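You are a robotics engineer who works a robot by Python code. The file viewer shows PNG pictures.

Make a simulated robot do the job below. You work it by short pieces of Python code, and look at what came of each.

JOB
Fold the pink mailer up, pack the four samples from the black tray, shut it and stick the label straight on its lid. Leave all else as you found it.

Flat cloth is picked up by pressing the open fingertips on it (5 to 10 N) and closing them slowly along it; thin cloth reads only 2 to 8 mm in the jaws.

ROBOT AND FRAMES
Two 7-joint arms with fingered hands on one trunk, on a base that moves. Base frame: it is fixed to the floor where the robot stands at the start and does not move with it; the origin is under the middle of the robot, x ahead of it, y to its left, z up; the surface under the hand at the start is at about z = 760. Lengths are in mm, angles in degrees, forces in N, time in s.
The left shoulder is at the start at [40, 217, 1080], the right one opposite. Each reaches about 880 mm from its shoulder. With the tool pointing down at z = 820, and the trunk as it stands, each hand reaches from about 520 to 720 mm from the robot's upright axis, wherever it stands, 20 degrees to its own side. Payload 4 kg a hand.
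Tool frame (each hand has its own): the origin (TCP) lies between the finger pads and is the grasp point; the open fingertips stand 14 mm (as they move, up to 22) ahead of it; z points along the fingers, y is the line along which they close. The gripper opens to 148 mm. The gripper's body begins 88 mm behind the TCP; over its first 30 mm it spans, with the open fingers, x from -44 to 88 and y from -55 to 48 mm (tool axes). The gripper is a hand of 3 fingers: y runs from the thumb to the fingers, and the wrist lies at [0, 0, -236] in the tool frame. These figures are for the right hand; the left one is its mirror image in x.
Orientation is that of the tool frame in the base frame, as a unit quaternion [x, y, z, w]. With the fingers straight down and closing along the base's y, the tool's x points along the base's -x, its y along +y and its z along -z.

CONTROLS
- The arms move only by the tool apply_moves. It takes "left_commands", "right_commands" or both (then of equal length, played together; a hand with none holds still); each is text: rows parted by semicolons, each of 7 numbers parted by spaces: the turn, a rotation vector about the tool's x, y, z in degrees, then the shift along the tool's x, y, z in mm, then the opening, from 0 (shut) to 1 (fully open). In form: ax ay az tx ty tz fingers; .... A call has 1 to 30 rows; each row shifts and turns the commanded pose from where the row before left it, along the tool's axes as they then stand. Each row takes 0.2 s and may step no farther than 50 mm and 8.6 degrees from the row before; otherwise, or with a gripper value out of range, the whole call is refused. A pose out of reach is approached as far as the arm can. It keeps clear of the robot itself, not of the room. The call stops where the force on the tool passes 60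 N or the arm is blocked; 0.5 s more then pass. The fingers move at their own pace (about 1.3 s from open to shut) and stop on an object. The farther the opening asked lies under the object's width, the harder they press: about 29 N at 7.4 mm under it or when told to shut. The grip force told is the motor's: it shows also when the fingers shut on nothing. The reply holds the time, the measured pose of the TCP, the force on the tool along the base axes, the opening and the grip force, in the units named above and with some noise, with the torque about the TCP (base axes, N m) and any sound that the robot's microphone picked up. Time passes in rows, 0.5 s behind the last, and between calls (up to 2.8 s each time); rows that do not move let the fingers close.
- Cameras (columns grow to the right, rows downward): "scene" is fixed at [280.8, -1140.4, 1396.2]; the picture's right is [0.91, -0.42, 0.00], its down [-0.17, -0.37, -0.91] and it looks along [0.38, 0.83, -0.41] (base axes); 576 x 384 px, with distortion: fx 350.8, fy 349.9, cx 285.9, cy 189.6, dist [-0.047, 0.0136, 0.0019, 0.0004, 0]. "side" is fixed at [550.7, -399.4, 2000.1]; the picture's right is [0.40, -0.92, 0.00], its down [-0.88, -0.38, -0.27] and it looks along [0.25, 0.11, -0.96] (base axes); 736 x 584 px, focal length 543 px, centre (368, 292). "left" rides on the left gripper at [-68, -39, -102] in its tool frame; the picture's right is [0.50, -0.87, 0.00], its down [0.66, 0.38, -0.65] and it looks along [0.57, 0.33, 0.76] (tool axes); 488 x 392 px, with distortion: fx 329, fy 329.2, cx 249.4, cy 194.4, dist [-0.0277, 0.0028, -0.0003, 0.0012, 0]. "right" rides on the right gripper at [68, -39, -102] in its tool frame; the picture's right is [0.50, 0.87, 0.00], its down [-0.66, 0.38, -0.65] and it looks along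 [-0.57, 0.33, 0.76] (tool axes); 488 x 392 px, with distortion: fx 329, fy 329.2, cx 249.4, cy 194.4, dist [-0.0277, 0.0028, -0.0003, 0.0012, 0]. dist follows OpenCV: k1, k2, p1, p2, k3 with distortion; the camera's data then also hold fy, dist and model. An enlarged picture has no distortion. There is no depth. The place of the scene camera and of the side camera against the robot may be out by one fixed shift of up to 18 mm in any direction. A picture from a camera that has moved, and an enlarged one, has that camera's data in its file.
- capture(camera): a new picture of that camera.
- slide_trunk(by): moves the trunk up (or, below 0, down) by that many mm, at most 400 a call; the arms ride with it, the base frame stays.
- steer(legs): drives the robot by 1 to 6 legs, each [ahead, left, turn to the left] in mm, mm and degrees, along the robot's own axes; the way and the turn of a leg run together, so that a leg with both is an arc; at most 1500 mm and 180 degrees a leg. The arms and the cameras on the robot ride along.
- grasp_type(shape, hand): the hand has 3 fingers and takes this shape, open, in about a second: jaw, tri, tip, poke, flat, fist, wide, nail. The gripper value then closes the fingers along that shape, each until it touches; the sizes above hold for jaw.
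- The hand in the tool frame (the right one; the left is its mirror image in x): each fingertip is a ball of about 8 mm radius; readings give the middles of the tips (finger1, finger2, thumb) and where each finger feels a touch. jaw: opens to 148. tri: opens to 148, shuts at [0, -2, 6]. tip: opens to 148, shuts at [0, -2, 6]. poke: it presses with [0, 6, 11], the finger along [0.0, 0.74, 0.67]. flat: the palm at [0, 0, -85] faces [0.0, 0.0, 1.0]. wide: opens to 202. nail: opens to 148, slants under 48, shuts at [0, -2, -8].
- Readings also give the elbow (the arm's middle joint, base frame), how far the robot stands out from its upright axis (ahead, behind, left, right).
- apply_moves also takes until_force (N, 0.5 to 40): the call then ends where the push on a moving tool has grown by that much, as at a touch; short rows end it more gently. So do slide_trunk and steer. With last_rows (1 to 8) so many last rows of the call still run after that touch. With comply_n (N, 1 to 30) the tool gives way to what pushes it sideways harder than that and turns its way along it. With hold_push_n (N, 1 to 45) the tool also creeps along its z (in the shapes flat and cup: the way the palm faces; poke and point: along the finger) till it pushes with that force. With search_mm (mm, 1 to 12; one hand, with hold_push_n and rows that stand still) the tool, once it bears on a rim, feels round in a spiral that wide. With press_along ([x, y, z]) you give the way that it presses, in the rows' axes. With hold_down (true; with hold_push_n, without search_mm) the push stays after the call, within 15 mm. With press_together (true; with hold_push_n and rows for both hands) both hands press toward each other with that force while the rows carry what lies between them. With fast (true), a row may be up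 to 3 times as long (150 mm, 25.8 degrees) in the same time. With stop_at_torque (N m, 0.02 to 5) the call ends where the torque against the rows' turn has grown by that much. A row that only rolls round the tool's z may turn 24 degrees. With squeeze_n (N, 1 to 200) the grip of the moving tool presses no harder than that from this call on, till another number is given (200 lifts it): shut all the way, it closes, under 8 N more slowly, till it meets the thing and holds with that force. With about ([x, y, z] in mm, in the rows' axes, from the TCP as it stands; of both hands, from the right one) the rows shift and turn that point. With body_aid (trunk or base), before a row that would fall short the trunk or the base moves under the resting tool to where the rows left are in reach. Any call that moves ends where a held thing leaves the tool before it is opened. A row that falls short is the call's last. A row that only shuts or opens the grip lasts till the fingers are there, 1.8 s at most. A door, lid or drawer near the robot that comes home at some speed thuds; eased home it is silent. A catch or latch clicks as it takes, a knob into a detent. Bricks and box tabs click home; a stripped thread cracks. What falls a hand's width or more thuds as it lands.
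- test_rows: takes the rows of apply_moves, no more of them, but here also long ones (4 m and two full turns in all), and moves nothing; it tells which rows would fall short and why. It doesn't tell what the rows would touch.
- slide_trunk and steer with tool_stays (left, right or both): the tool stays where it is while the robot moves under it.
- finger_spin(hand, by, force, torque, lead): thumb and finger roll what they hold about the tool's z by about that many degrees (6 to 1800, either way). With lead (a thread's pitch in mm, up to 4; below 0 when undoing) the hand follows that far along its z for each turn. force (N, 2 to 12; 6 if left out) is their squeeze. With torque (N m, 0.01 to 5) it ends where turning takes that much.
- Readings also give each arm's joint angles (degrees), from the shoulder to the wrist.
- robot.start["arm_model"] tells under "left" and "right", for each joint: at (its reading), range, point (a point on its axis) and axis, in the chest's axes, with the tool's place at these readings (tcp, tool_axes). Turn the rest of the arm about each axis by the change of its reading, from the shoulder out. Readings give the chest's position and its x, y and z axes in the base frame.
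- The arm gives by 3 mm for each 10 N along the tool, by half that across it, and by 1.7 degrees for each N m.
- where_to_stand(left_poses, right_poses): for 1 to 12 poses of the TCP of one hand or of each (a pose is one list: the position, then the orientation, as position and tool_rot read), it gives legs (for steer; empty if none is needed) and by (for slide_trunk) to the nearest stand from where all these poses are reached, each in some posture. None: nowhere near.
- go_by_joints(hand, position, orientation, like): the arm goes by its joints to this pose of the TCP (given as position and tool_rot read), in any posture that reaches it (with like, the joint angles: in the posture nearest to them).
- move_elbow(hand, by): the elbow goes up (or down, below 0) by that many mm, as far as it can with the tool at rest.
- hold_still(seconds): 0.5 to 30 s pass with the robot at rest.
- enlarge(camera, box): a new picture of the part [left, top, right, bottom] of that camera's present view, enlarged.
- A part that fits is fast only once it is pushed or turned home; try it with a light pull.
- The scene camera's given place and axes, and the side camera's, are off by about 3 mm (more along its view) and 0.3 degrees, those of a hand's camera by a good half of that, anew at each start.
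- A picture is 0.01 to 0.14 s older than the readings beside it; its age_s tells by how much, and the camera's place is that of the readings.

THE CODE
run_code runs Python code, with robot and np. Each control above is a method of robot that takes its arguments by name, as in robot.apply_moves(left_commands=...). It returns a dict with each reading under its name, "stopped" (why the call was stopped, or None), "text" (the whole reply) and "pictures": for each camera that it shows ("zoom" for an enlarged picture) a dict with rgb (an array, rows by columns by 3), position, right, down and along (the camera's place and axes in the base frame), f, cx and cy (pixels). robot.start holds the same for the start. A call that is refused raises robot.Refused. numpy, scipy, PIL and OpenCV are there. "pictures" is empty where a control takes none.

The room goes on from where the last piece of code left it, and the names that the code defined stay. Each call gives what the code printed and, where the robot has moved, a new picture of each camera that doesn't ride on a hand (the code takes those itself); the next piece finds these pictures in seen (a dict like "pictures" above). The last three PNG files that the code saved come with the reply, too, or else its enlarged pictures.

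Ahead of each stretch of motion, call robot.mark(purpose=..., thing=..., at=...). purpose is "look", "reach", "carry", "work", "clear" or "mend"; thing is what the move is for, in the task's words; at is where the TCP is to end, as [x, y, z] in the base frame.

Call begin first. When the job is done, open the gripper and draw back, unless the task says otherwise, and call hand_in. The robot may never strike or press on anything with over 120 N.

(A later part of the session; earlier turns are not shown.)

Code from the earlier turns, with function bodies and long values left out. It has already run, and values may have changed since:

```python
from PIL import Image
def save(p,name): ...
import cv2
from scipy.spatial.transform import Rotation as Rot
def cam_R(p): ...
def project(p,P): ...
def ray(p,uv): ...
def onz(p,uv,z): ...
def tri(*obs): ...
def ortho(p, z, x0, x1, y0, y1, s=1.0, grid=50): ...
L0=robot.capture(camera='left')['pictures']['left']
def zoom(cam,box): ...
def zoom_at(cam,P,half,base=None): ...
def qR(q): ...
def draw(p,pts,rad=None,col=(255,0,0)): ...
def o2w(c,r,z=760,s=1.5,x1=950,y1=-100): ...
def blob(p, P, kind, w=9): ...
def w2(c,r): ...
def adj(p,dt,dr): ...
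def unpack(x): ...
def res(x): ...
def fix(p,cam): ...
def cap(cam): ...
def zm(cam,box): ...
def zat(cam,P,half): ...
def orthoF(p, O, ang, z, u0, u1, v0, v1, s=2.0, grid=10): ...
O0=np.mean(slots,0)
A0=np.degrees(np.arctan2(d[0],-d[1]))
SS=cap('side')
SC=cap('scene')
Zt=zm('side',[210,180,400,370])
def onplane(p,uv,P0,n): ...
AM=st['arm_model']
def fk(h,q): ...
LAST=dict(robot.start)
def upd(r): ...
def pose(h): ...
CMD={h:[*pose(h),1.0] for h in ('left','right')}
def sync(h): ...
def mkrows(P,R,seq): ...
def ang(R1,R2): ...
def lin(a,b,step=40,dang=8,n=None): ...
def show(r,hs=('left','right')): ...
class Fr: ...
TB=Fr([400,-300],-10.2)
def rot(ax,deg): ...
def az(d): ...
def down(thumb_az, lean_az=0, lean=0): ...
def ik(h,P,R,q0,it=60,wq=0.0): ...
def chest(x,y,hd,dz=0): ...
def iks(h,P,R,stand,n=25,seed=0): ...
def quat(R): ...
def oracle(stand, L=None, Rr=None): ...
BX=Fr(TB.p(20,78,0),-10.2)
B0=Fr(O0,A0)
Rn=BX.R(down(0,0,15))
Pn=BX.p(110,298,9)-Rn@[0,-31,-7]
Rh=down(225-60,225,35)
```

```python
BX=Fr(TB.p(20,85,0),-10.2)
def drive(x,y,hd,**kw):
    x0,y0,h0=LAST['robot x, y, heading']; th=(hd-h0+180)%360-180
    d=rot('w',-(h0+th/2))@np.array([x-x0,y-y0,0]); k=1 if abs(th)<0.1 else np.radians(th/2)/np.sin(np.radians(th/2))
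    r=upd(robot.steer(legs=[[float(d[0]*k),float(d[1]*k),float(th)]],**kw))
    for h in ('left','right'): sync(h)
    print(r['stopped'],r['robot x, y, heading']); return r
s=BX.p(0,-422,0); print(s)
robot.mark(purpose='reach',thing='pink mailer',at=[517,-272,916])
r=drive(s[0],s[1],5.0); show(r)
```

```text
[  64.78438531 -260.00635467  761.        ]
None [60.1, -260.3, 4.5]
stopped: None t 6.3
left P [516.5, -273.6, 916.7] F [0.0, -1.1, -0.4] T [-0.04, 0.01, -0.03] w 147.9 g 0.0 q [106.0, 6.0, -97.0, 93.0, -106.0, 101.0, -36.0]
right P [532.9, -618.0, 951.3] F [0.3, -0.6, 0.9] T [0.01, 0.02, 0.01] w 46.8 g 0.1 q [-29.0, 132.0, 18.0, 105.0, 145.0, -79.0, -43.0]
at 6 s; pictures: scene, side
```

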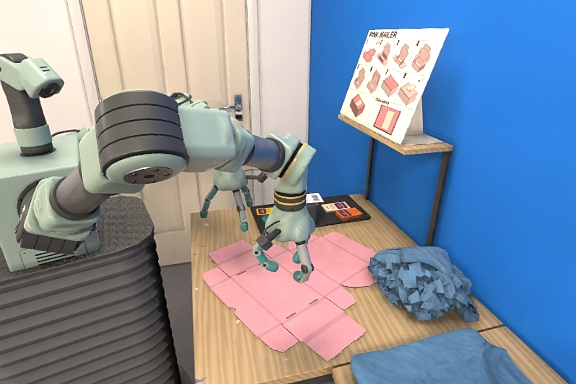

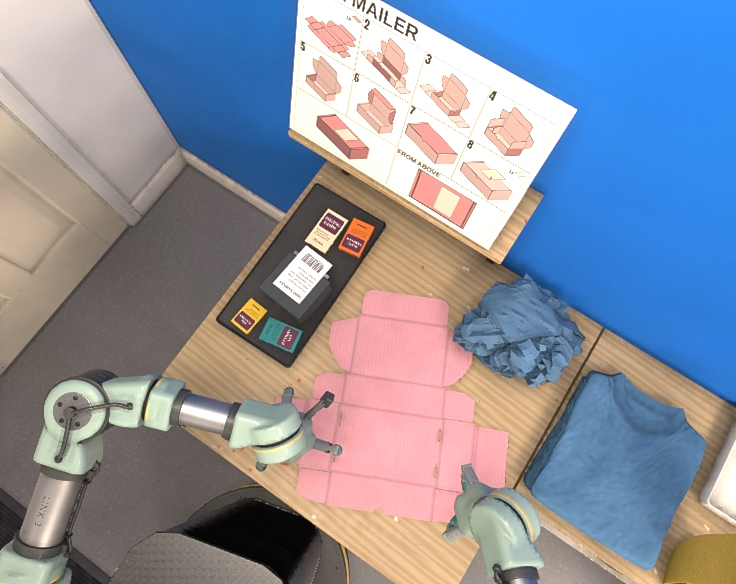

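```python
def stand(): 
    x,y,hd=LAST['robot x, y, heading']; return (x,y,hd,LAST['chest position'][2]-1080)
def ik_now(h,P,R,q0):
    C=np.array(LAST['chest axes']).T; c=np.array(LAST['chest position'])+C@[3.3,0,-3.6]
    return ik(h,C.T@(P-c),C.T@R,q0)
def goj(h,P,R,like):
    r=upd(robot.go_by_joints(hand=h,position=[float(x) for x in P],orientation=quat(R),like=[float(x) for x in like]))
    CMD[h][0]=np.array(P); CMD[h][1]=R; return r
def run(L=None,Rr=None,test=False,**kw):
    n=max(len(L or []),len(Rr or [])); r=None
    S={h:list(s)+[s[-1]]*(n-len(s)) for h,s in (('left',L),('right',Rr)) if s}
    if test:
        k=int(np.ceil(n/30)); idx=sorted(set(list(range(k-1,n,k))+[n-1]))[-30:]
        a={h+'_commands':';'.join(mkrows(CMD[h][0],CMD[h][1],[s[i] for i in idx])) for h,s in S.items()}
        t=robot.test_rows(**a)['text']; print('\n'.join(l for l in t.split('\n') if 'fingertips at' not in l)); return 'every row is in reach' in t
    nc=int(np.ceil(n/30)); per=int(np.ceil(n/nc))
    for i in range(0,n,per):
        a={h+'_commands':';'.join(mkrows(CMD[h][0],CMD[h][1],s[i:i+per])) for h,s in S.items()}
        r=upd(robot.apply_moves(**a,**kw))
        for h,s in S.items():
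            CMD[h]=list(s[i:i+per][-1])
            if r['stopped'] or 'hold_push_n' in kw or 'comply_n' in kw: sync(h)
        if r['stopped']: break
    return r
def here(h): return tuple(CMD[h])
gH=0.5; rH=8+74*gH; midH=np.array([-0.433*rH,-0.25*rH,6])
Rh=down(230-60,230,35)
def holdpose(F,w): return (F.p(-65,-32,w+11)-F.R(Rh)@midH, F.R(Rh), gH)
pre=holdpose(B0,75)
q,e=ik_now('left',pre[0],pre[1],[54,-7,-69,99,64,-115,26]); print(q.round(),e,pre[0])
for F in (B0,BX):
    hp=holdpose(F,0); q2,e=ik_now('left',hp[0],hp[1],q); print(q2.round(),e)
robot.mark(purpose='reach',thing='pink mailer',at=holdpose(B0,0)[0].round().tolist())
r=goj('left',pre[0],pre[1],q); show(r)
```

```text
[  60.  -10.  -63.  104.   82. -138.   46.] 0.0015915988537490012 [ 542.12150105 -397.53649083  864.82009816]
[  50.   -8.  -66.  102.   64. -125.   33.] 0.10207098025738935
[  42.   15.  -56.  130.   81. -122.    9.] 0.004518842521510696
stopped: None t 13.4
left P [542.0, -397.4, 863.8] F [-0.4, -0.9, -0.6] T [0.02, 0.02, -0.03] w 147.9 g 0.1 q [62.0, -9.0, -66.0, 105.0, 81.0, -134.0, 46.0]
right P [532.9, -618.5, 951.0] F [0.6, -1.0, -0.4] T [-0.01, -0.04, -0.02] w 46.8 g 0.0 q [-29.0, 132.0, 18.0, 104.0, 145.0, -79.0, -43.0]
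at 13 s; pictures: scene, side
```

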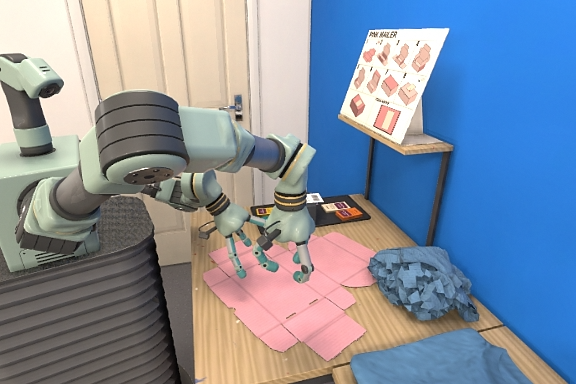

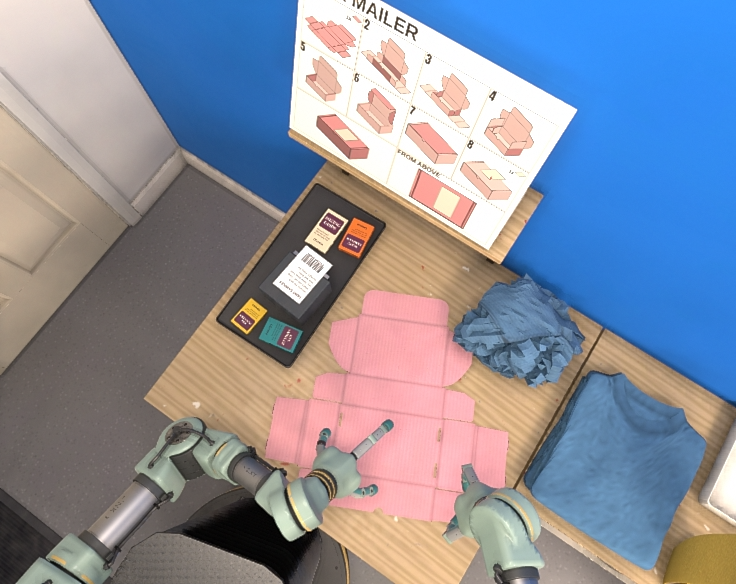

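```python
def tipsW(h):
    P,R=pose(h); return np.array([P+R@np.array(t) for t in LAST[h+'_fingertips']])
r=run(L=lin(here('left'),holdpose(B0,10),n=4))
print(LAST['left_fingertips'],[B0.inv(t).round(1) for t in tipsW('left')])
r=run(L=lin(here('left'),holdpose(B0,-6),step=3),until_force=6); show(r,['left'])
print(LAST['left_fingertips'],[B0.inv(t).round(1) for t in tipsW('left')])
save(cap('left'),'a.png'); save(zat('scene',pose('left')[0],60),'b.png')
```

```text
[[-39.6, 23.6, 5.1], [40.2, 22.6, 6.5], [-0.3, -49.5, 6.0]] [array([-36.7, -58. ,  22.9]), array([-31.2,  11.9,  61. ]), array([-101.2,   -5.9,   20.6])]
stopped: stopped in row 6 (left hand): the force on the tool changed by as much as was asked; the commanded pose now lies on the row's line, as far along as the tool got t 16.7
left P [542.4, -395.8, 790.8] F [0.3, 0.1, 2.1] T [0.11, -0.01, 0.01] w 73.5 g 0.0 q [54.0, -6.0, -70.0, 102.0, 66.0, -122.0, 36.0]
   left_touch : [None, None, [-5.6, -48.5, 13.6]]
   left joints allow a turn about the tool's z of : [230.0, -70.0]
   stopped in row 6 (left hand) : the force on the tool changed by as much as was asked; the commanded pose now lies on the row's line, as far along as the tool got
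[[-38.9, 22.4, 6.3], [37.6, 22.8, 6.3], [-0.3, -44.9, 6.1]] [array([-36.8, -56.1,  11.7]), array([-30.7,  10. ,  49.7]), array([-96.4,  -6.5,  11.9])]
at 17 s; pictures: scene, side, a.png, b.png
```

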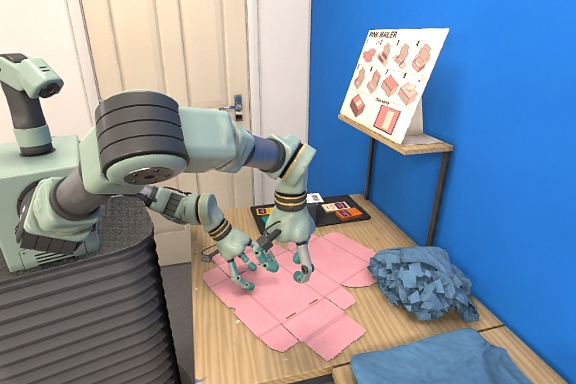

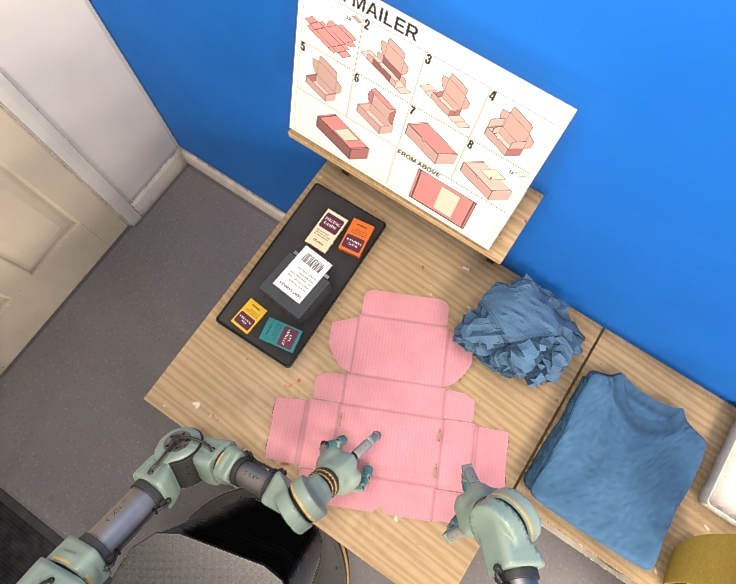

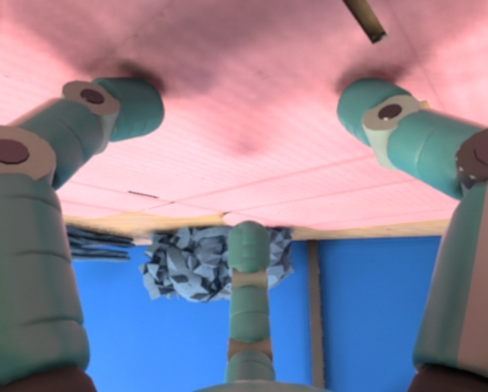

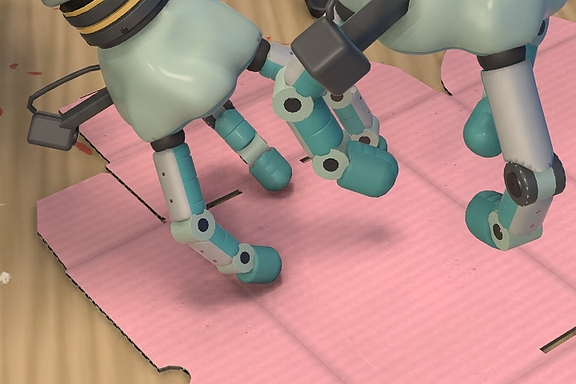

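```python
half=np.array([(0,-141),(113,-141),(157,-136),(180,-122),(180,-75),(185,-73),(259,-66),(262,0),(259,66),(185,73),(180,75),(180,122),(157,136),(110,142),(135,158),(165,202),(165,253),(105,273),(100,281),(100,330),(85,344),(0,344)],float)
outl=np.vstack([half,half[::-1]*[-1,1]])
def dense(o,n=8): return np.vstack([np.linspace(o[i],o[(i+1)%len(o)],n) for i in range(len(o))])
T9=Fr([400,-300],-9)
heap=dense(np.array([T9.p(u,v,0)[:2] for u,v in ((112,495),(125,472),(200,465),(250,463),(330,478),(380,600),(130,650))]),20)
tray=dense(np.array([T9.p(u,v,0)[:2] for u,v in ((-160,218),(-160,637),(-372,637),(-372,218))]),60)
def sm(x): x=np.clip(x,0,1); return x*x*(3-2*x)
P0,R0_=pose('left'); Pl=B0.inv(P0); Rl=B0.M.T@R0_
seq=[]
for k in range(1,21):
    s=k/20; F=Fr(B0.O+(BX.O-B0.O)*sm(s/0.9),B0.a+(BX.a-B0.a)*sm((s-0.2)/0.8))
    o=np.array([F.p(u,v,0)[:2] for u,v in dense(outl)])
    dm=lambda A:np.linalg.norm(o[:,None]-A[None],axis=2).min()
    c=np.array(LAST['robot x, y, heading'][:2]); oo=(o-c)@rot('w',4.5)[:2,:2]
    print(k,round(dm(heap)),round(dm(tray)),round(oo[np.abs(oo[:,1])<120,0].min()),end=' | ')
    seq.append((F.p(Pl),F.R(Rl),gH))
print(); ok=run(L=seq,test=True)
def pdir(h,d): return (CMD[h][1].T@np.array(d,float)).round(4).tolist()
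```

```text
1 1 22 337 | 2 1 20 335 | 3 2 16 331 | 4 2 11 327 | 5 1 6 322 | 6 5 3 318 | 7 15 2 314 | 8 26 0 311 | 9 37 1 307 | 10 49 2 303 | 11 49 2 301 | 12 47 3 295 | 13 46 2 289 | 14 46 1 284 | 15 47 4 278 | 16 48 8 271 | 17 47 12 269 | 18 47 11 268 | 19 47 9 264 | 20 47 9 264 | 
every row is in reach
at 17 s; pictures: scene, side
```

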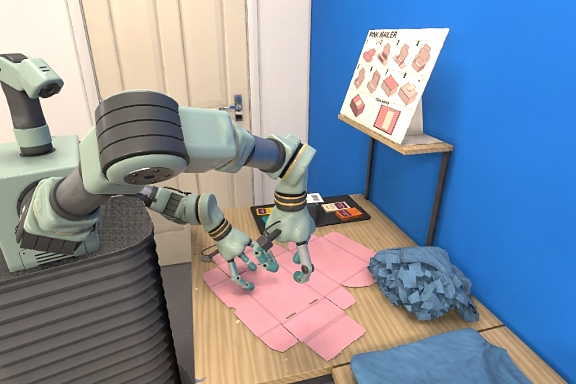

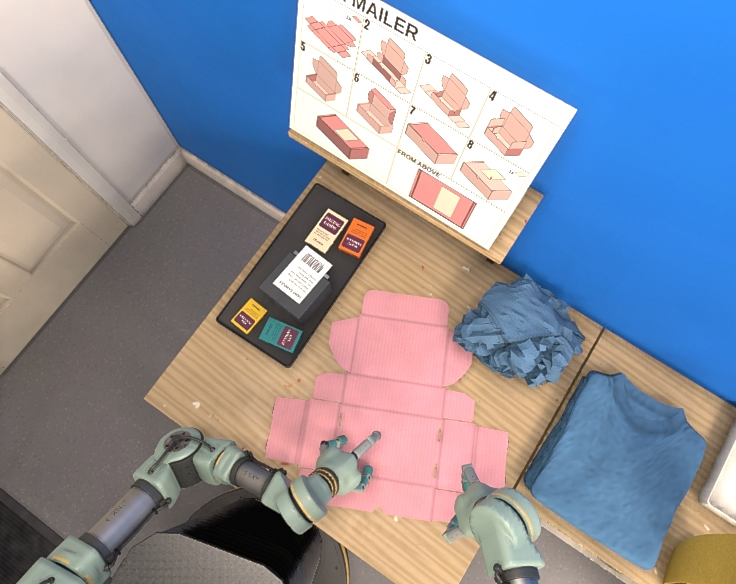

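```python
BX=Fr(TB.p(45,85,0),-10.2)
def mkdrag(a,b,c,verbose=False):
    seq=[];m=[]
    t0=TB.inv(B0.O); t1=TB.inv(BX.O)
    for k in range(1,19):
        s=k/18; O=TB.p(t0[0]+(t1[0]-t0[0])*sm((s-a)/(1-a)),t0[1]+(t1[1]-t0[1])*sm(s/b),0); F=Fr(O,B0.a+(BX.a-B0.a)*sm((s-c)/(1-c)))
        o=np.array([F.p(u,v,0)[:2] for u,v in dense(outl)]); dm=lambda A:np.linalg.norm(o[:,None]-A[None],axis=2).min()
        m.append((round(dm(heap)),round(dm(tray)))); seq.append((F.p(Pl),F.R(Rl),gH))
    return seq,m
for a,b,c in ((0.1,0.8,0.15),(0.2,0.75,0.2),(0.15,0.7,0.25)): print(mkdrag(a,b,c)[1])
```

```text
[(1, 23), (1, 22), (1, 21), (1, 20), (6, 20), (18, 19), (28, 20), (27, 21), (26, 23), (26, 25), (30, 28), (33, 32), (36, 35), (40, 38), (42, 34), (43, 32), (44, 31), (44, 30)]
[(1, 23), (1, 22), (1, 22), (1, 22), (9, 22), (22, 22), (31, 23), (31, 23), (31, 25), (32, 27), (35, 29), (37, 33), (38, 36), (40, 39), (41, 35), (43, 33), (44, 31), (44, 30)]
[(1, 23), (0, 22), (3, 22), (2, 21), (13, 18), (27, 16), (42, 15), (46, 15), (45, 16), (44, 19), (45, 22), (44, 26), (40, 31), (40, 35), (41, 35), (43, 32), (44, 31), (44, 30)]
at 17 s; pictures: none, as the robot has not moved
```

```python
seq,_=mkdrag(0.2,0.75,0.2)
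seq=[here('left')]*2+seq
robot.mark(purpose='work',thing='pink mailer',at=seq[-1][0].round().tolist())
r=run(L=seq,hold_push_n=10,press_along=pdir('left',[0,0,-1]),hold_down=True); show(r,['left'])
print([BX.inv(t).round(1) for t in tipsW('left')])
def top(F,z=763,box=(-290,290,-170,390),s=1.8,cam='side',name='a.png'):
    p=cap(cam); cs=project(p,[F.p(u,v,z-761) for u in box[:2] for v in box[2:]]); H,W=p['rgb'].shape[:2]
    l,t=np.maximum(cs.min(0),0); rr,b=np.minimum(cs.max(0),[W,H])
    Z=zm(cam,[l,t,rr,b]); im=orthoF(Z,F.O,F.a,z,*box,s)
    if name: Image.fromarray(im).save(name)
    return Z
Z=top(BX)
```

```text
stopped: None t 21.4
left P [463.3, -303.5, 790.3] F [-2.9, -2.8, 12.1] T [-0.11, 0.33, 0.16] w 76.0 g 0.1 q [50.0, 15.0, -67.0, 129.0, 77.0, -112.0, 13.0]
   left_still pressing with : 10
   left_touch : [[-43.8, 20.2, 14.9], None, [-2.8, -49.8, 14.0]]
   left joints allow a turn about the tool's z of : [260.0, -160.0]
[array([-31. , -60. ,  11.7]), array([-26.9,   7.9,  49.5]), array([-92.2,  -7.7,  10.7])]
at 21 s; pictures: scene, side, a.png
```

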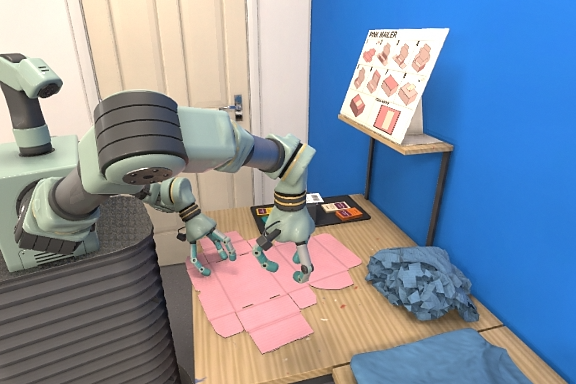

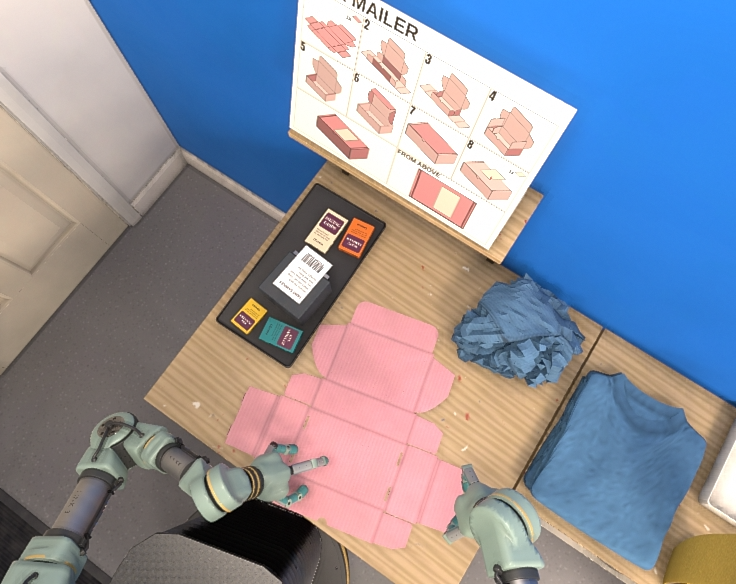

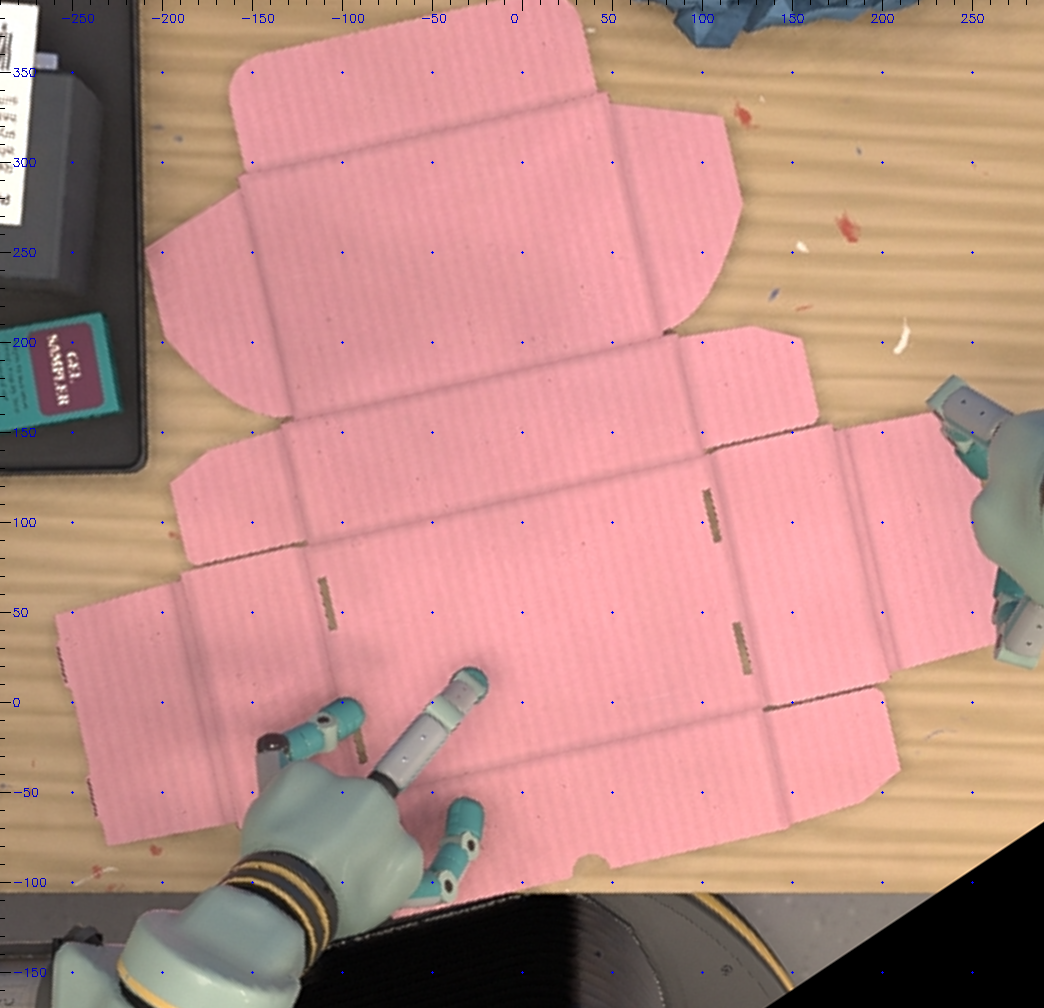

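```python
def fit2(F,loc,meas):
    # rigid fit: loc = blank coordinates, meas = coordinates in frame F
    a=np.array(loc,float); b=np.array(meas,float); ac,bc=a.mean(0),b.mean(0); H=(a-ac).T@(b-bc)
    th=np.arctan2(H[0,1]-H[1,0],H[0,0]+H[1,1]); R2=np.array([[np.cos(th),-np.sin(th)],[np.sin(th),np.cos(th)]]); t=bc-R2@ac
    print('fit',t.round(1),round(np.degrees(th),2),'res',np.linalg.norm(a@R2.T+t-b,axis=1).round(1))
    return Fr(F.p(t[0],t[1],0),F.a+np.degrees(th))
px=lambda c,r,box=(-290,290,-170,390),s=1.8:(box[0]+c/s,box[3]-r/s)
B1=fit2(BX,[(-109.5,38),(109.5,38),(109.5,-38),(-165,253),(165,253)],[px(327.5,603),px(712,515),px(742,648),px(145,249),px(724,117)])
Zt2=zm('side',[210,180,400,370])
d=np.abs(Zt2['rgb'].astype(int)-Zt['rgb'].astype(int)).sum(2); Image.fromarray(np.clip(d,0,255).astype(np.uint8)).save('a.png')
def up_pose(F,w,g=0.9): return (F.p(-25,-10,w+2+10+6),F.R(down(175)),g)
a=here('left'); b=up_pose(B1,12)
seq=lin(a,(a[0]+[0,0,12],a[1],a[2]),n=1); seq+=lin(seq[-1],(b[0]+[0,0,8],b[1],b[2]),n=6); seq+=lin(seq[-1],b,n=1)
print([round(min((P+R@np.array([(8+74*g)*x,(8+74*g)*y,6]))[2] for x,y in ((-.866,.5),(.866,.5),(0,-1)))-773) for P,R,g in seq])
run(L=seq+[up_pose(B1,0),up_pose(BX,0)],test=True)
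```

```text
fit [ 7.3 42.2] 12.84 res [0.2 0.3 0.6 0.6 0.6]
[11, 10, 10, 11, 13, 16, 20, 12]
every row is in reach
at 21 s; pictures: scene, side, a.png
```

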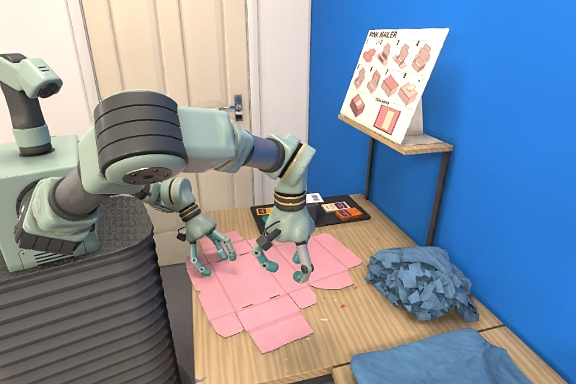

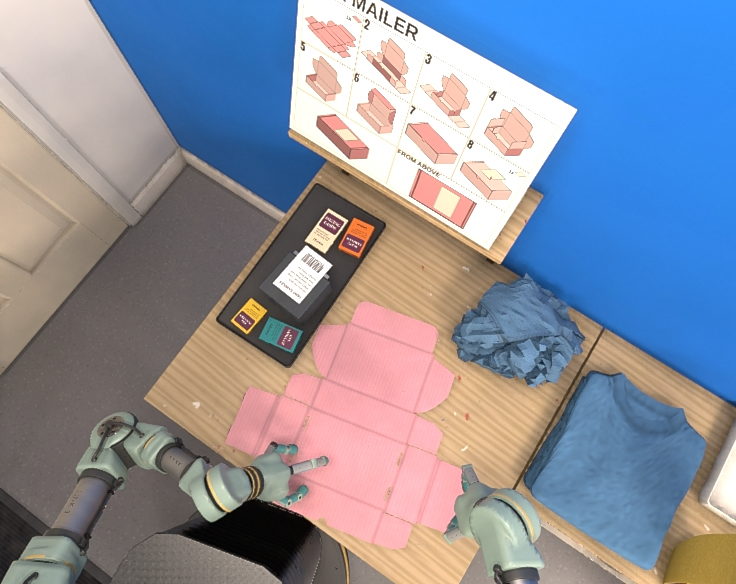

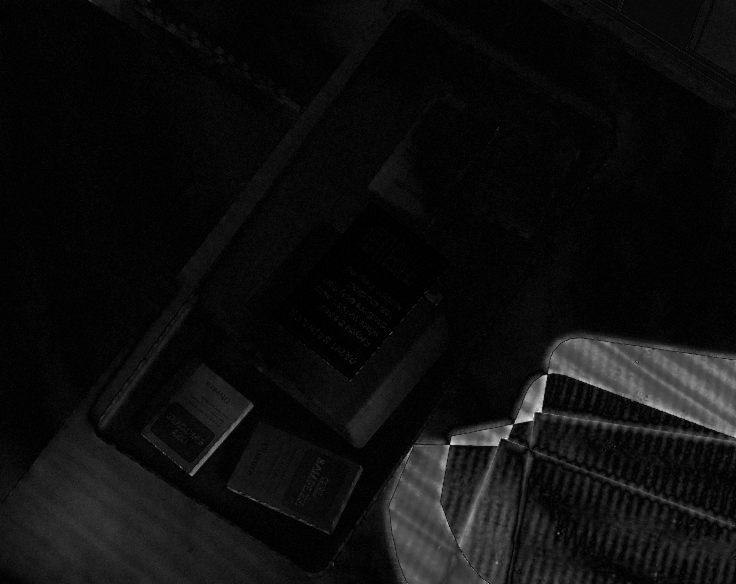

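```python
robot.mark(purpose='mend',thing='pink mailer',at=up_pose(BX,0)[0].round().tolist())
r=run(L=seq)
r=run(L=lin(here('left'),up_pose(B1,-8),step=4),until_force=6); print(r['stopped'],[B1.inv(t).round(1) for t in tipsW('left')],r.get('left_touch'))
P0,R0_=pose('left'); Pl=B1.inv(P0); Rl=B1.M.T@R0_
seq=[here('left')]*2
for k in range(1,11):
    s=sm(k/10); F=Fr(B1.O+(BX.O-B1.O)*s,B1.a+(BX.a-B1.a)*s); seq.append((F.p(Pl),F.R(Rl),0.9))
r=run(L=seq,hold_push_n=15,press_along=[0,0,1],hold_down=True); show(r,['left']); print(LAST['left_fingertips'])
Z=top(BX)
```

```text
stopped in row 5 (left hand): the force on the tool changed by as much as was asked; the commanded pose now lies on the row's line, as far along as the tool got [array([  3.3, -75.1,   9.7]), array([14.3, 54.6, 11.4]), array([-103.2,    0. ,   11.3])] [[-68.0, 41.1, 12.7], None, None]
stopped: None t 28.2
left P [475.8, -332.1, 776.4] F [3.7, -2.4, 14.7] T [-0.33, 0.54, 0.31] w 133.6 g 0.0 q [72.0, -2.0, -80.0, 94.0, 116.0, -126.0, 28.0]
   left_still pressing with : 15
   left_touch : [[-69.1, 39.1, 12.8], [68.4, 39.7, 13.9], [-0.6, -78.0, 13.2]]
   left joints allow a turn about the tool's z of : [220.0, -190.0]
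[[-65.1, 37.5, 6.7], [65.0, 37.2, 6.3], [0.6, -75.1, 6.2]]
at 28 s; pictures: scene, side, a.png
```

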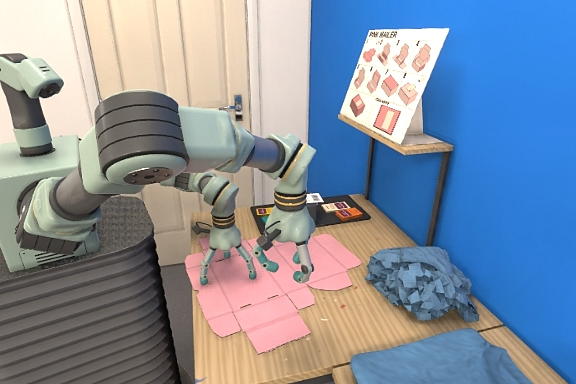

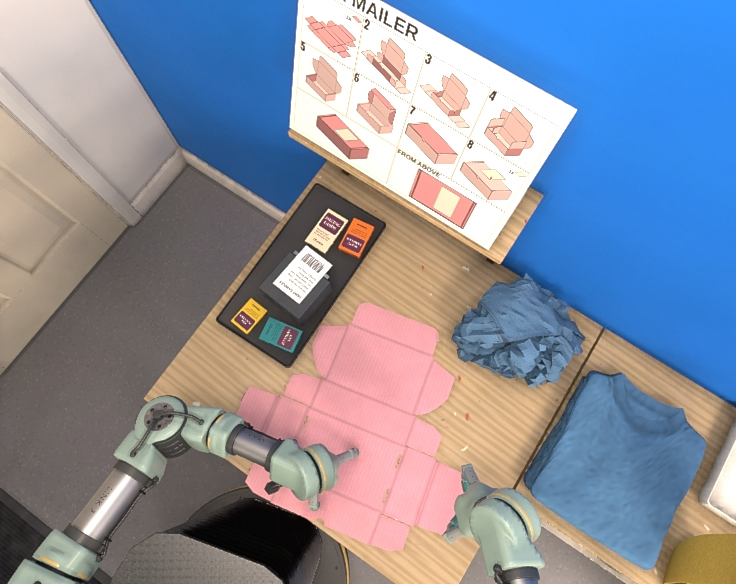

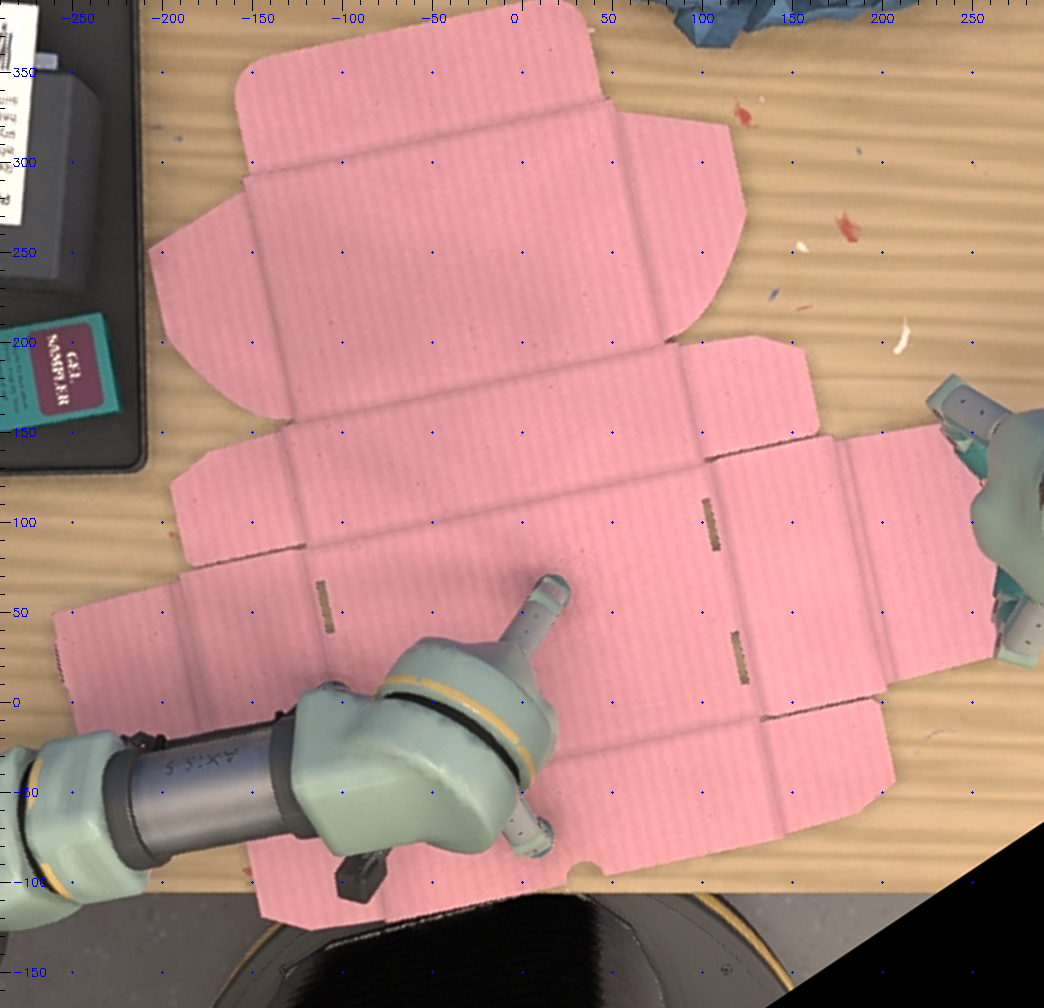

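```python
B=fit2(BX,[(-109.5,38),(109.5,38),(109.5,-38),(-165,253),(165,253)],[px(325.5,607),px(711,524.5),px(740,657),px(148,249),px(728,126)])
print(B.O,B.a,[B.inv(t).round(1) for t in tipsW('left')], B.inv([60,-260,761]))
TH=np.array([0,-31,-7.])
for pt,a,la,l in (((172,240),0,-35,20),((172,240),-15,-35,22),((172,240),-20,-20,20),((157,171),-35,-35,14),((164,185),-28,-28,15)):
    R=B.R(down(a,la,l)); P=B.p(*pt,9)-R@TH
    o=iks('right',P,R,stand(),n=30); print(pt,a,la,l,len(o),[(round(m),q.round().tolist()) for m,q,e in o[:3]])
```

```text
fit [ 6.  38.6] 12.05 res [0.2 0.2 0.7 0.4 0.5]
[ 512.64902967 -372.09946302  761.        ] 1.8464503779411512 [array([ -23.6, -108.6,    8.8]), array([12.9, 16.3,  9.3]), array([-113. ,  -13.7,    8.9])] [-126.62608911 -448.80203568    0.        ]
(172, 240) 0 -35 20 11 [(49, [71.0, 34.0, -63.0, 51.0, 108.0, -93.0, -48.0]), (43, [59.0, 20.0, -13.0, 51.0, 81.0, -120.0, -46.0]), (29, [69.0, 33.0, -55.0, 51.0, -135.0, 97.0, 74.0])]
(172, 240) -15 -35 22 10 [(43, [60.0, 20.0, -13.0, 49.0, 80.0, -117.0, -34.0]), (39, [82.0, 36.0, -90.0, 49.0, 125.0, -77.0, -42.0]), (31, [69.0, 32.0, -54.0, 49.0, -133.0, 95.0, 88.0])]
(172, 240) -20 -20 20 11 [(28, [75.0, 25.0, -56.0, 30.0, -133.0, 100.0, 81.0]), (28, [69.0, 18.0, -15.0, 30.0, 78.0, -114.0, -36.0]), (28, [72.0, 6.0, 42.0, 30.0, 122.0, 119.0, 50.0])]
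(157, 171) -35 -35 14 11 [(27, [52.0, 22.0, -16.0, 70.0, 92.0, -137.0, 10.0]), (10, [51.0, 9.0, 7.0, 70.0, 79.0, -154.0, 8.0]), (10, [51.0, 9.0, 8.0, 70.0, 79.0, -154.0, 8.0])]
(164, 185) -28 -28 15 9 [(30, [55.0, 22.0, -15.0, 63.0, 91.0, -134.0, -2.0]), (15, [58.0, -1.0, 31.0, 63.0, 106.0, 149.0, 36.0]), (7, [61.0, 32.0, -39.0, 63.0, -157.0, 117.0, 98.0])]
at 28 s; pictures: none, as the robot has not moved
```

```python
Rn=B.R(down(0,-32,11))
for pt in ((174,235),(160,235)):
    P=B.p(*pt,9)-Rn@TH; q,e=ik_now('right',P,Rn,[71,34,-63,51,108,-93,-48]); print(q.round(),round(e,1))
print([round(B.inv(P+Rn@np.array(t))[2],1) for t in LAST['right_fingertips']])
Ppre=B.p(176,232,45)-Rn@TH
q,e=ik_now('right',Ppre,Rn,[75,30,-60,40,108,-100,-48]); print(q.round(),e)
robot.mark(purpose='reach',thing='pink mailer lid',at=(B.p(174,235,9)-Rn@TH).round().tolist())
r=goj('right',Ppre,Rn,q); show(r)
save(cap('right'),'a.png'); save(zat('scene',pose('right')[0],50),'b.png')
```

```text
[  75.   31.  -67.   48.  109. -101.  -42.] 0.1
[  75.   30.  -67.   49.  108. -101.  -41.] 0.1
[np.float64(15.3), np.float64(20.3), np.float64(10.1)]
[  76.   32.  -63.   51.  110. -108.  -37.] 0.14811273119022167
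stopped: None t 32.7
left P [473.2, -331.0, 774.9] F [2.6, -0.2, 13.5] T [-0.26, 0.66, 0.11] w 132.7 g 0.0 q [72.0, -3.0, -80.0, 94.0, 117.0, -126.0, 28.0]
right P [749.3, -508.8, 803.2] F [0.1, 0.0, 0.4] T [0.0, -0.02, 0.02] w 43.0 g 0.1 q [76.0, 32.0, -61.0, 51.0, 109.0, -109.0, -37.0]
   left_still pressing with : 15
   left_touch : [[-69.1, 40.4, 13.0], [68.7, 39.7, 13.2], [0.1, -77.7, 11.9]]
at 33 s; pictures: scene, side, a.png, b.png
```

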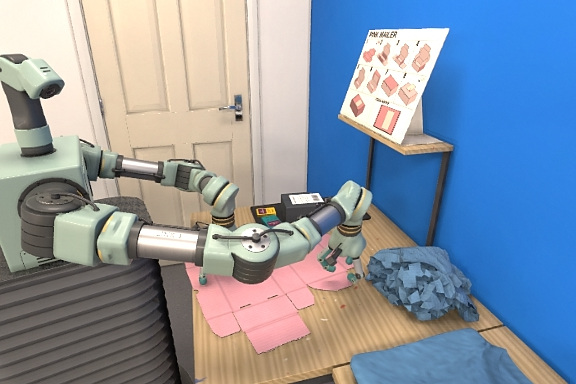

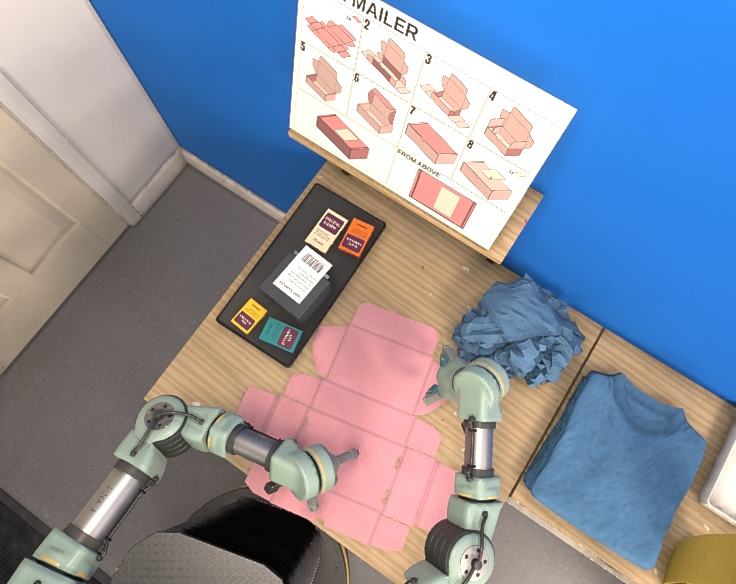

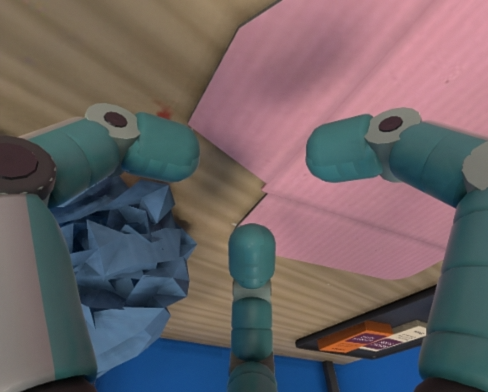

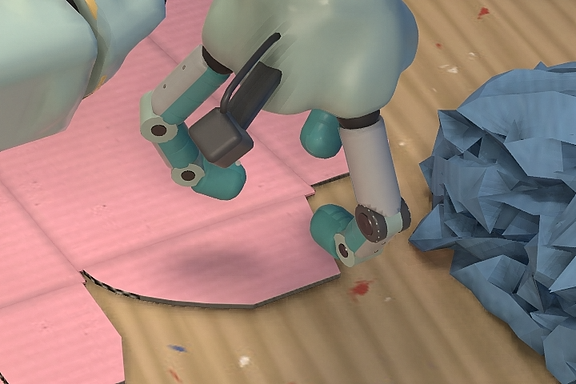

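```python
def overlay(p,F,polys,col=(0,255,0)):
    im=np.ascontiguousarray(p['rgb'].copy())
    for poly in polys:
        uv=project(p,[F.p(x) for x in poly]); cv2.polylines(im,[(uv*16).astype(np.int32)],False,col,1,cv2.LINE_AA,4)
    return im
O3=[np.c_[outl,np.full(len(outl),2.)]]
Z=zm('right',[130,0,370,192]); Image.fromarray(overlay(Z,B,O3)).save('a.png')
Z2=zat('scene',B.p(160,215,0),24); Image.fromarray(overlay(Z2,B,O3)).save('b.png'); save(Z2,'c.png')
```

```text
at 33 s; pictures: a.png, b.png, c.png
```

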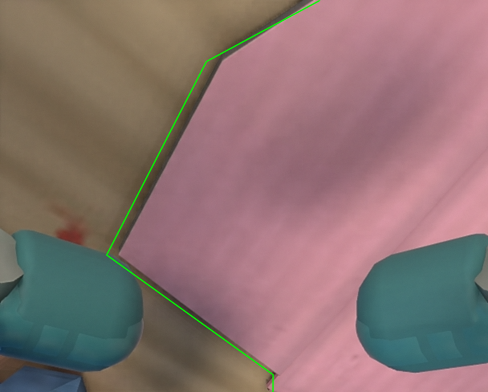

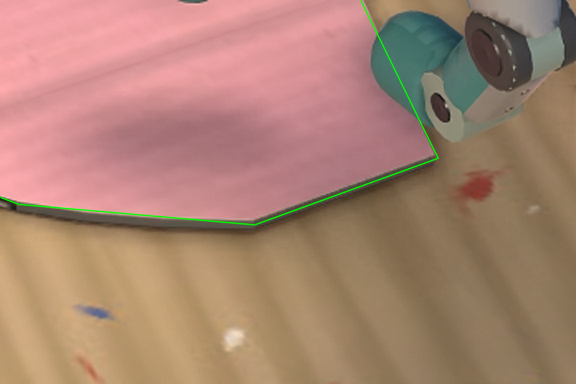

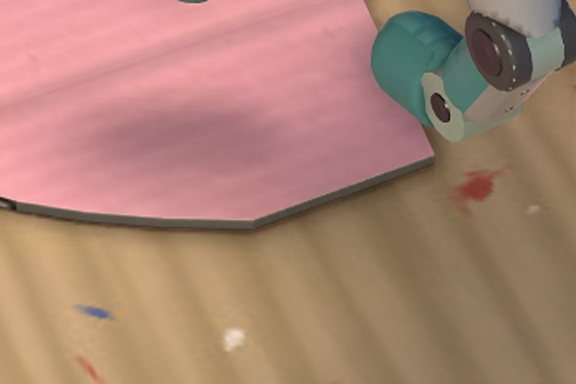

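```python
def thumbW(h): return tipsW(h)[2]
TH=np.array(LAST['right_fingertips'][2]); print(TH)
tgt=lambda u,v,w:(B.p(u,v,w)-Rn@TH,Rn,0.30)
r=run(Rr=lin(here('right'),tgt(177,236,16),n=2))
r=run(Rr=lin(here('right'),tgt(177,236,3),step=2),until_force=2.5); show(r,['right']); print(LAST['right_fingertips'],[B.inv(t).round(1) for t in tipsW('right')])
save(zat('scene',thumbW('right'),16),'a.png'); save(zm('right',[100,40,260,170]),'b.png')
```

```text
[ -0.2 -30.2  -8. ]
stopped: stopped in row 7 (right hand): the force on the tool changed by as much as was asked; the commanded pose now lies on the row's line, as far along as the tool got t 35.8
right P [754.7, -510.4, 764.3] F [1.0, 0.5, 0.1] T [-0.06, 0.02, 0.03] w 43.6 g 0.0 q [72.0, 30.0, -60.0, 47.0, 105.0, -104.0, -42.0]
   left_still pressing with : 15
   left_touch : [[-69.3, 40.5, 13.4], [69.2, 41.3, 12.3], [-0.7, -79.2, 13.5]]
   right_touch : [None, None, [5.0, -33.1, -0.4]]
   right joints allow a turn about the tool's z of : [220.0, -130.0]
   stopped in row 7 (right hand) : the force on the tool changed by as much as was asked; the commanded pose now lies on the row's line, as far along as the tool got
[[26.5, 14.8, -8.6], [-25.9, 15.5, -8.2], [-0.2, -30.2, -8.0]] [array([132.6, 210.1,  11.5]), array([132.3, 262.3,  16.4]), array([177.1, 237.1,   6.3])]
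at 36 s; pictures: scene, side, a.png, b.png
```

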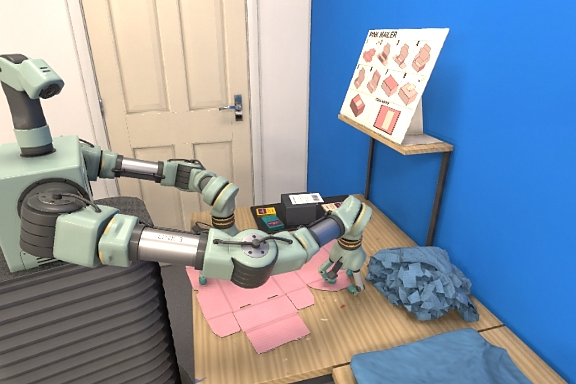

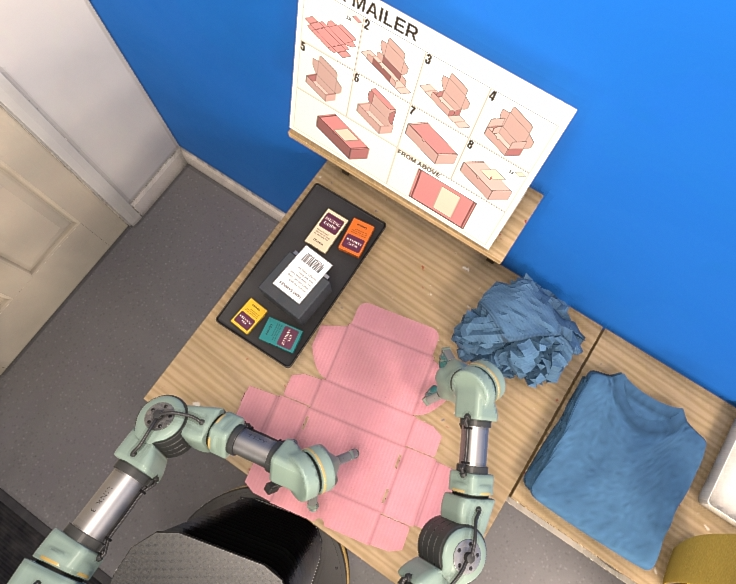

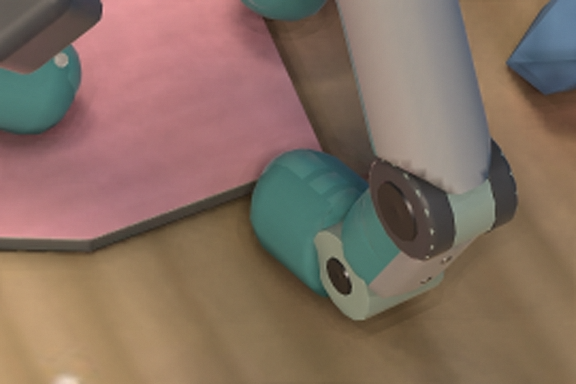

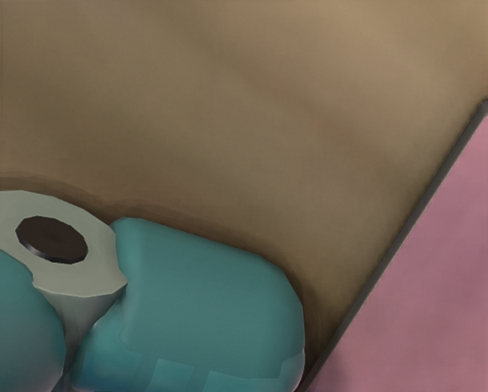

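```python
robot.mark(purpose='work',thing='pink mailer lid',at=tgt(160,237,6)[0].round().tolist())
w0=B.inv(thumbW('right'))[2]
r=run(Rr=[tgt(175,237,w0-0.7)]+lin(tgt(175,237,w0-0.7),tgt(160,237,w0-0.7),step=2.5),until_force=6); show(r,['right']); print(LAST['right_fingertips'],[B.inv(t).round(1) for t in tipsW('right')])
save(zat('scene',thumbW('right'),16),'a.png'); save(zm('right',[100,40,260,170]),'b.png')
```

```text
stopped: stopped in row 8 (right hand): the force on the tool changed by as much as was asked; the commanded pose now lies on the row's line, as far along as the tool got t 37.9
right P [753.9, -502.4, 764.0] F [-0.8, -2.1, 2.1] T [-0.08, 0.01, 0.02] w 43.0 g 0.0 q [72.0, 29.0, -60.0, 47.0, 104.0, -104.0, -41.0]
   left_still pressing with : 15
   left_touch : [[-70.5, 39.9, 13.1], [69.8, 39.4, 12.5], [-0.7, -78.2, 12.8]]
   right_touch : [None, None, [3.7, -30.0, -0.9]]
   right joints allow a turn about the tool's z of : [220.0, -130.0]
   stopped in row 8 (right hand) : the force on the tool changed by as much as was asked; the commanded pose now lies on the row's line, as far along as the tool got
[[26.5, 14.8, -8.6], [-25.9, 15.5, -8.2], [-0.2, -30.2, -8.0]] [array([124.6, 209.6,  11.2]), array([124.2, 261.8,  16.1]), array([169.1, 236.6,   6.1])]
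at 38 s; pictures: scene, side, a.png, b.png
```

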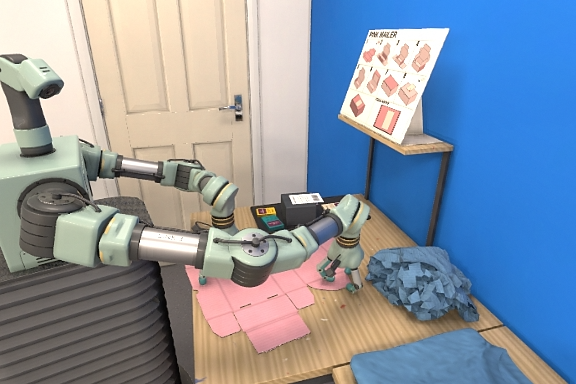

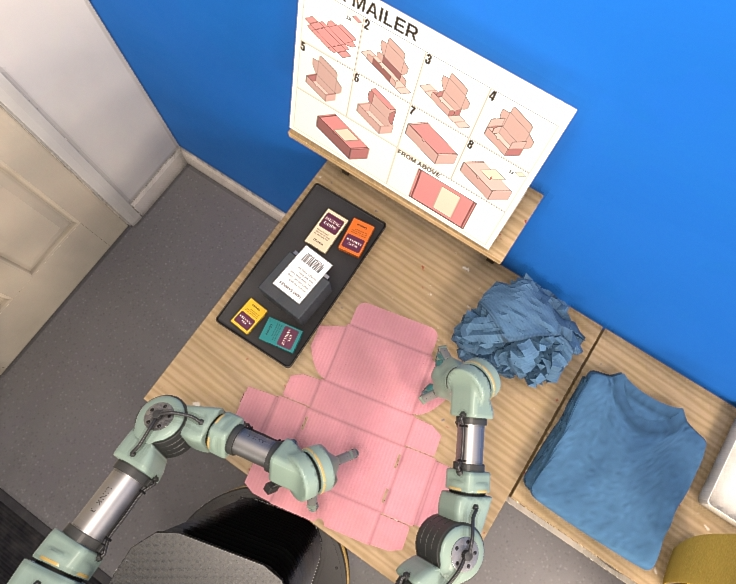

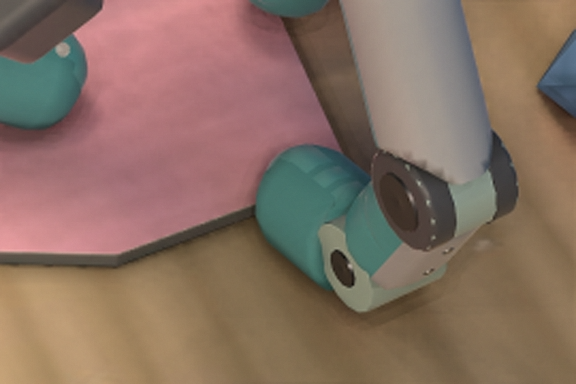

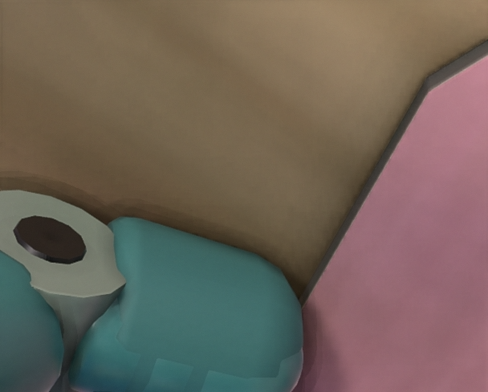

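```python
t0=B.inv(thumbW('right'))
r=run(Rr=[tgt(t0[0]-1.0,237,t0[2]),tgt(t0[0]-1.5,237,t0[2]+2),tgt(t0[0]-1.7,237,t0[2]+5),tgt(t0[0]-2,237,t0[2]+8)]); show(r,['right']); print(LAST['right_fingertips'],[B.inv(t).round(1) for t in tipsW('right')])
Z=zat('scene',thumbW('right'),20); Image.fromarray(overlay(Z,B,O3)).save('a.png'); save(zm('right',[100,40,260,170]),'b.png')
Z=top(B,name=None); Image.fromarray(overlay(Z,B,O3)).save('c.png')
```

```text
stopped: None t 39.4
right P [754.5, -501.0, 770.9] F [0.5, -4.3, -0.5] T [0.0, 0.01, 0.01] w 46.9 g 0.0 q [72.0, 30.0, -60.0, 49.0, 104.0, -104.0, -40.0]
   left_still pressing with : 15
   left_touch : [[-70.9, 39.8, 12.6], [67.7, 39.6, 14.5], [-2.3, -78.8, 12.8]]
   right_touch : [None, None, [4.4, -26.9, 1.0]]
   right joints allow a turn about the tool's z of : [220.0, -130.0]
[[26.5, 14.8, -8.6], [-25.9, 15.5, -8.2], [0.3, -30.4, -7.2]] [array([123.2, 210.2,  17.9]), array([122.9, 262.3,  23.2]), array([167.8, 236.8,  12.1])]
at 39 s; pictures: scene, side, a.png, b.png, c.png
```

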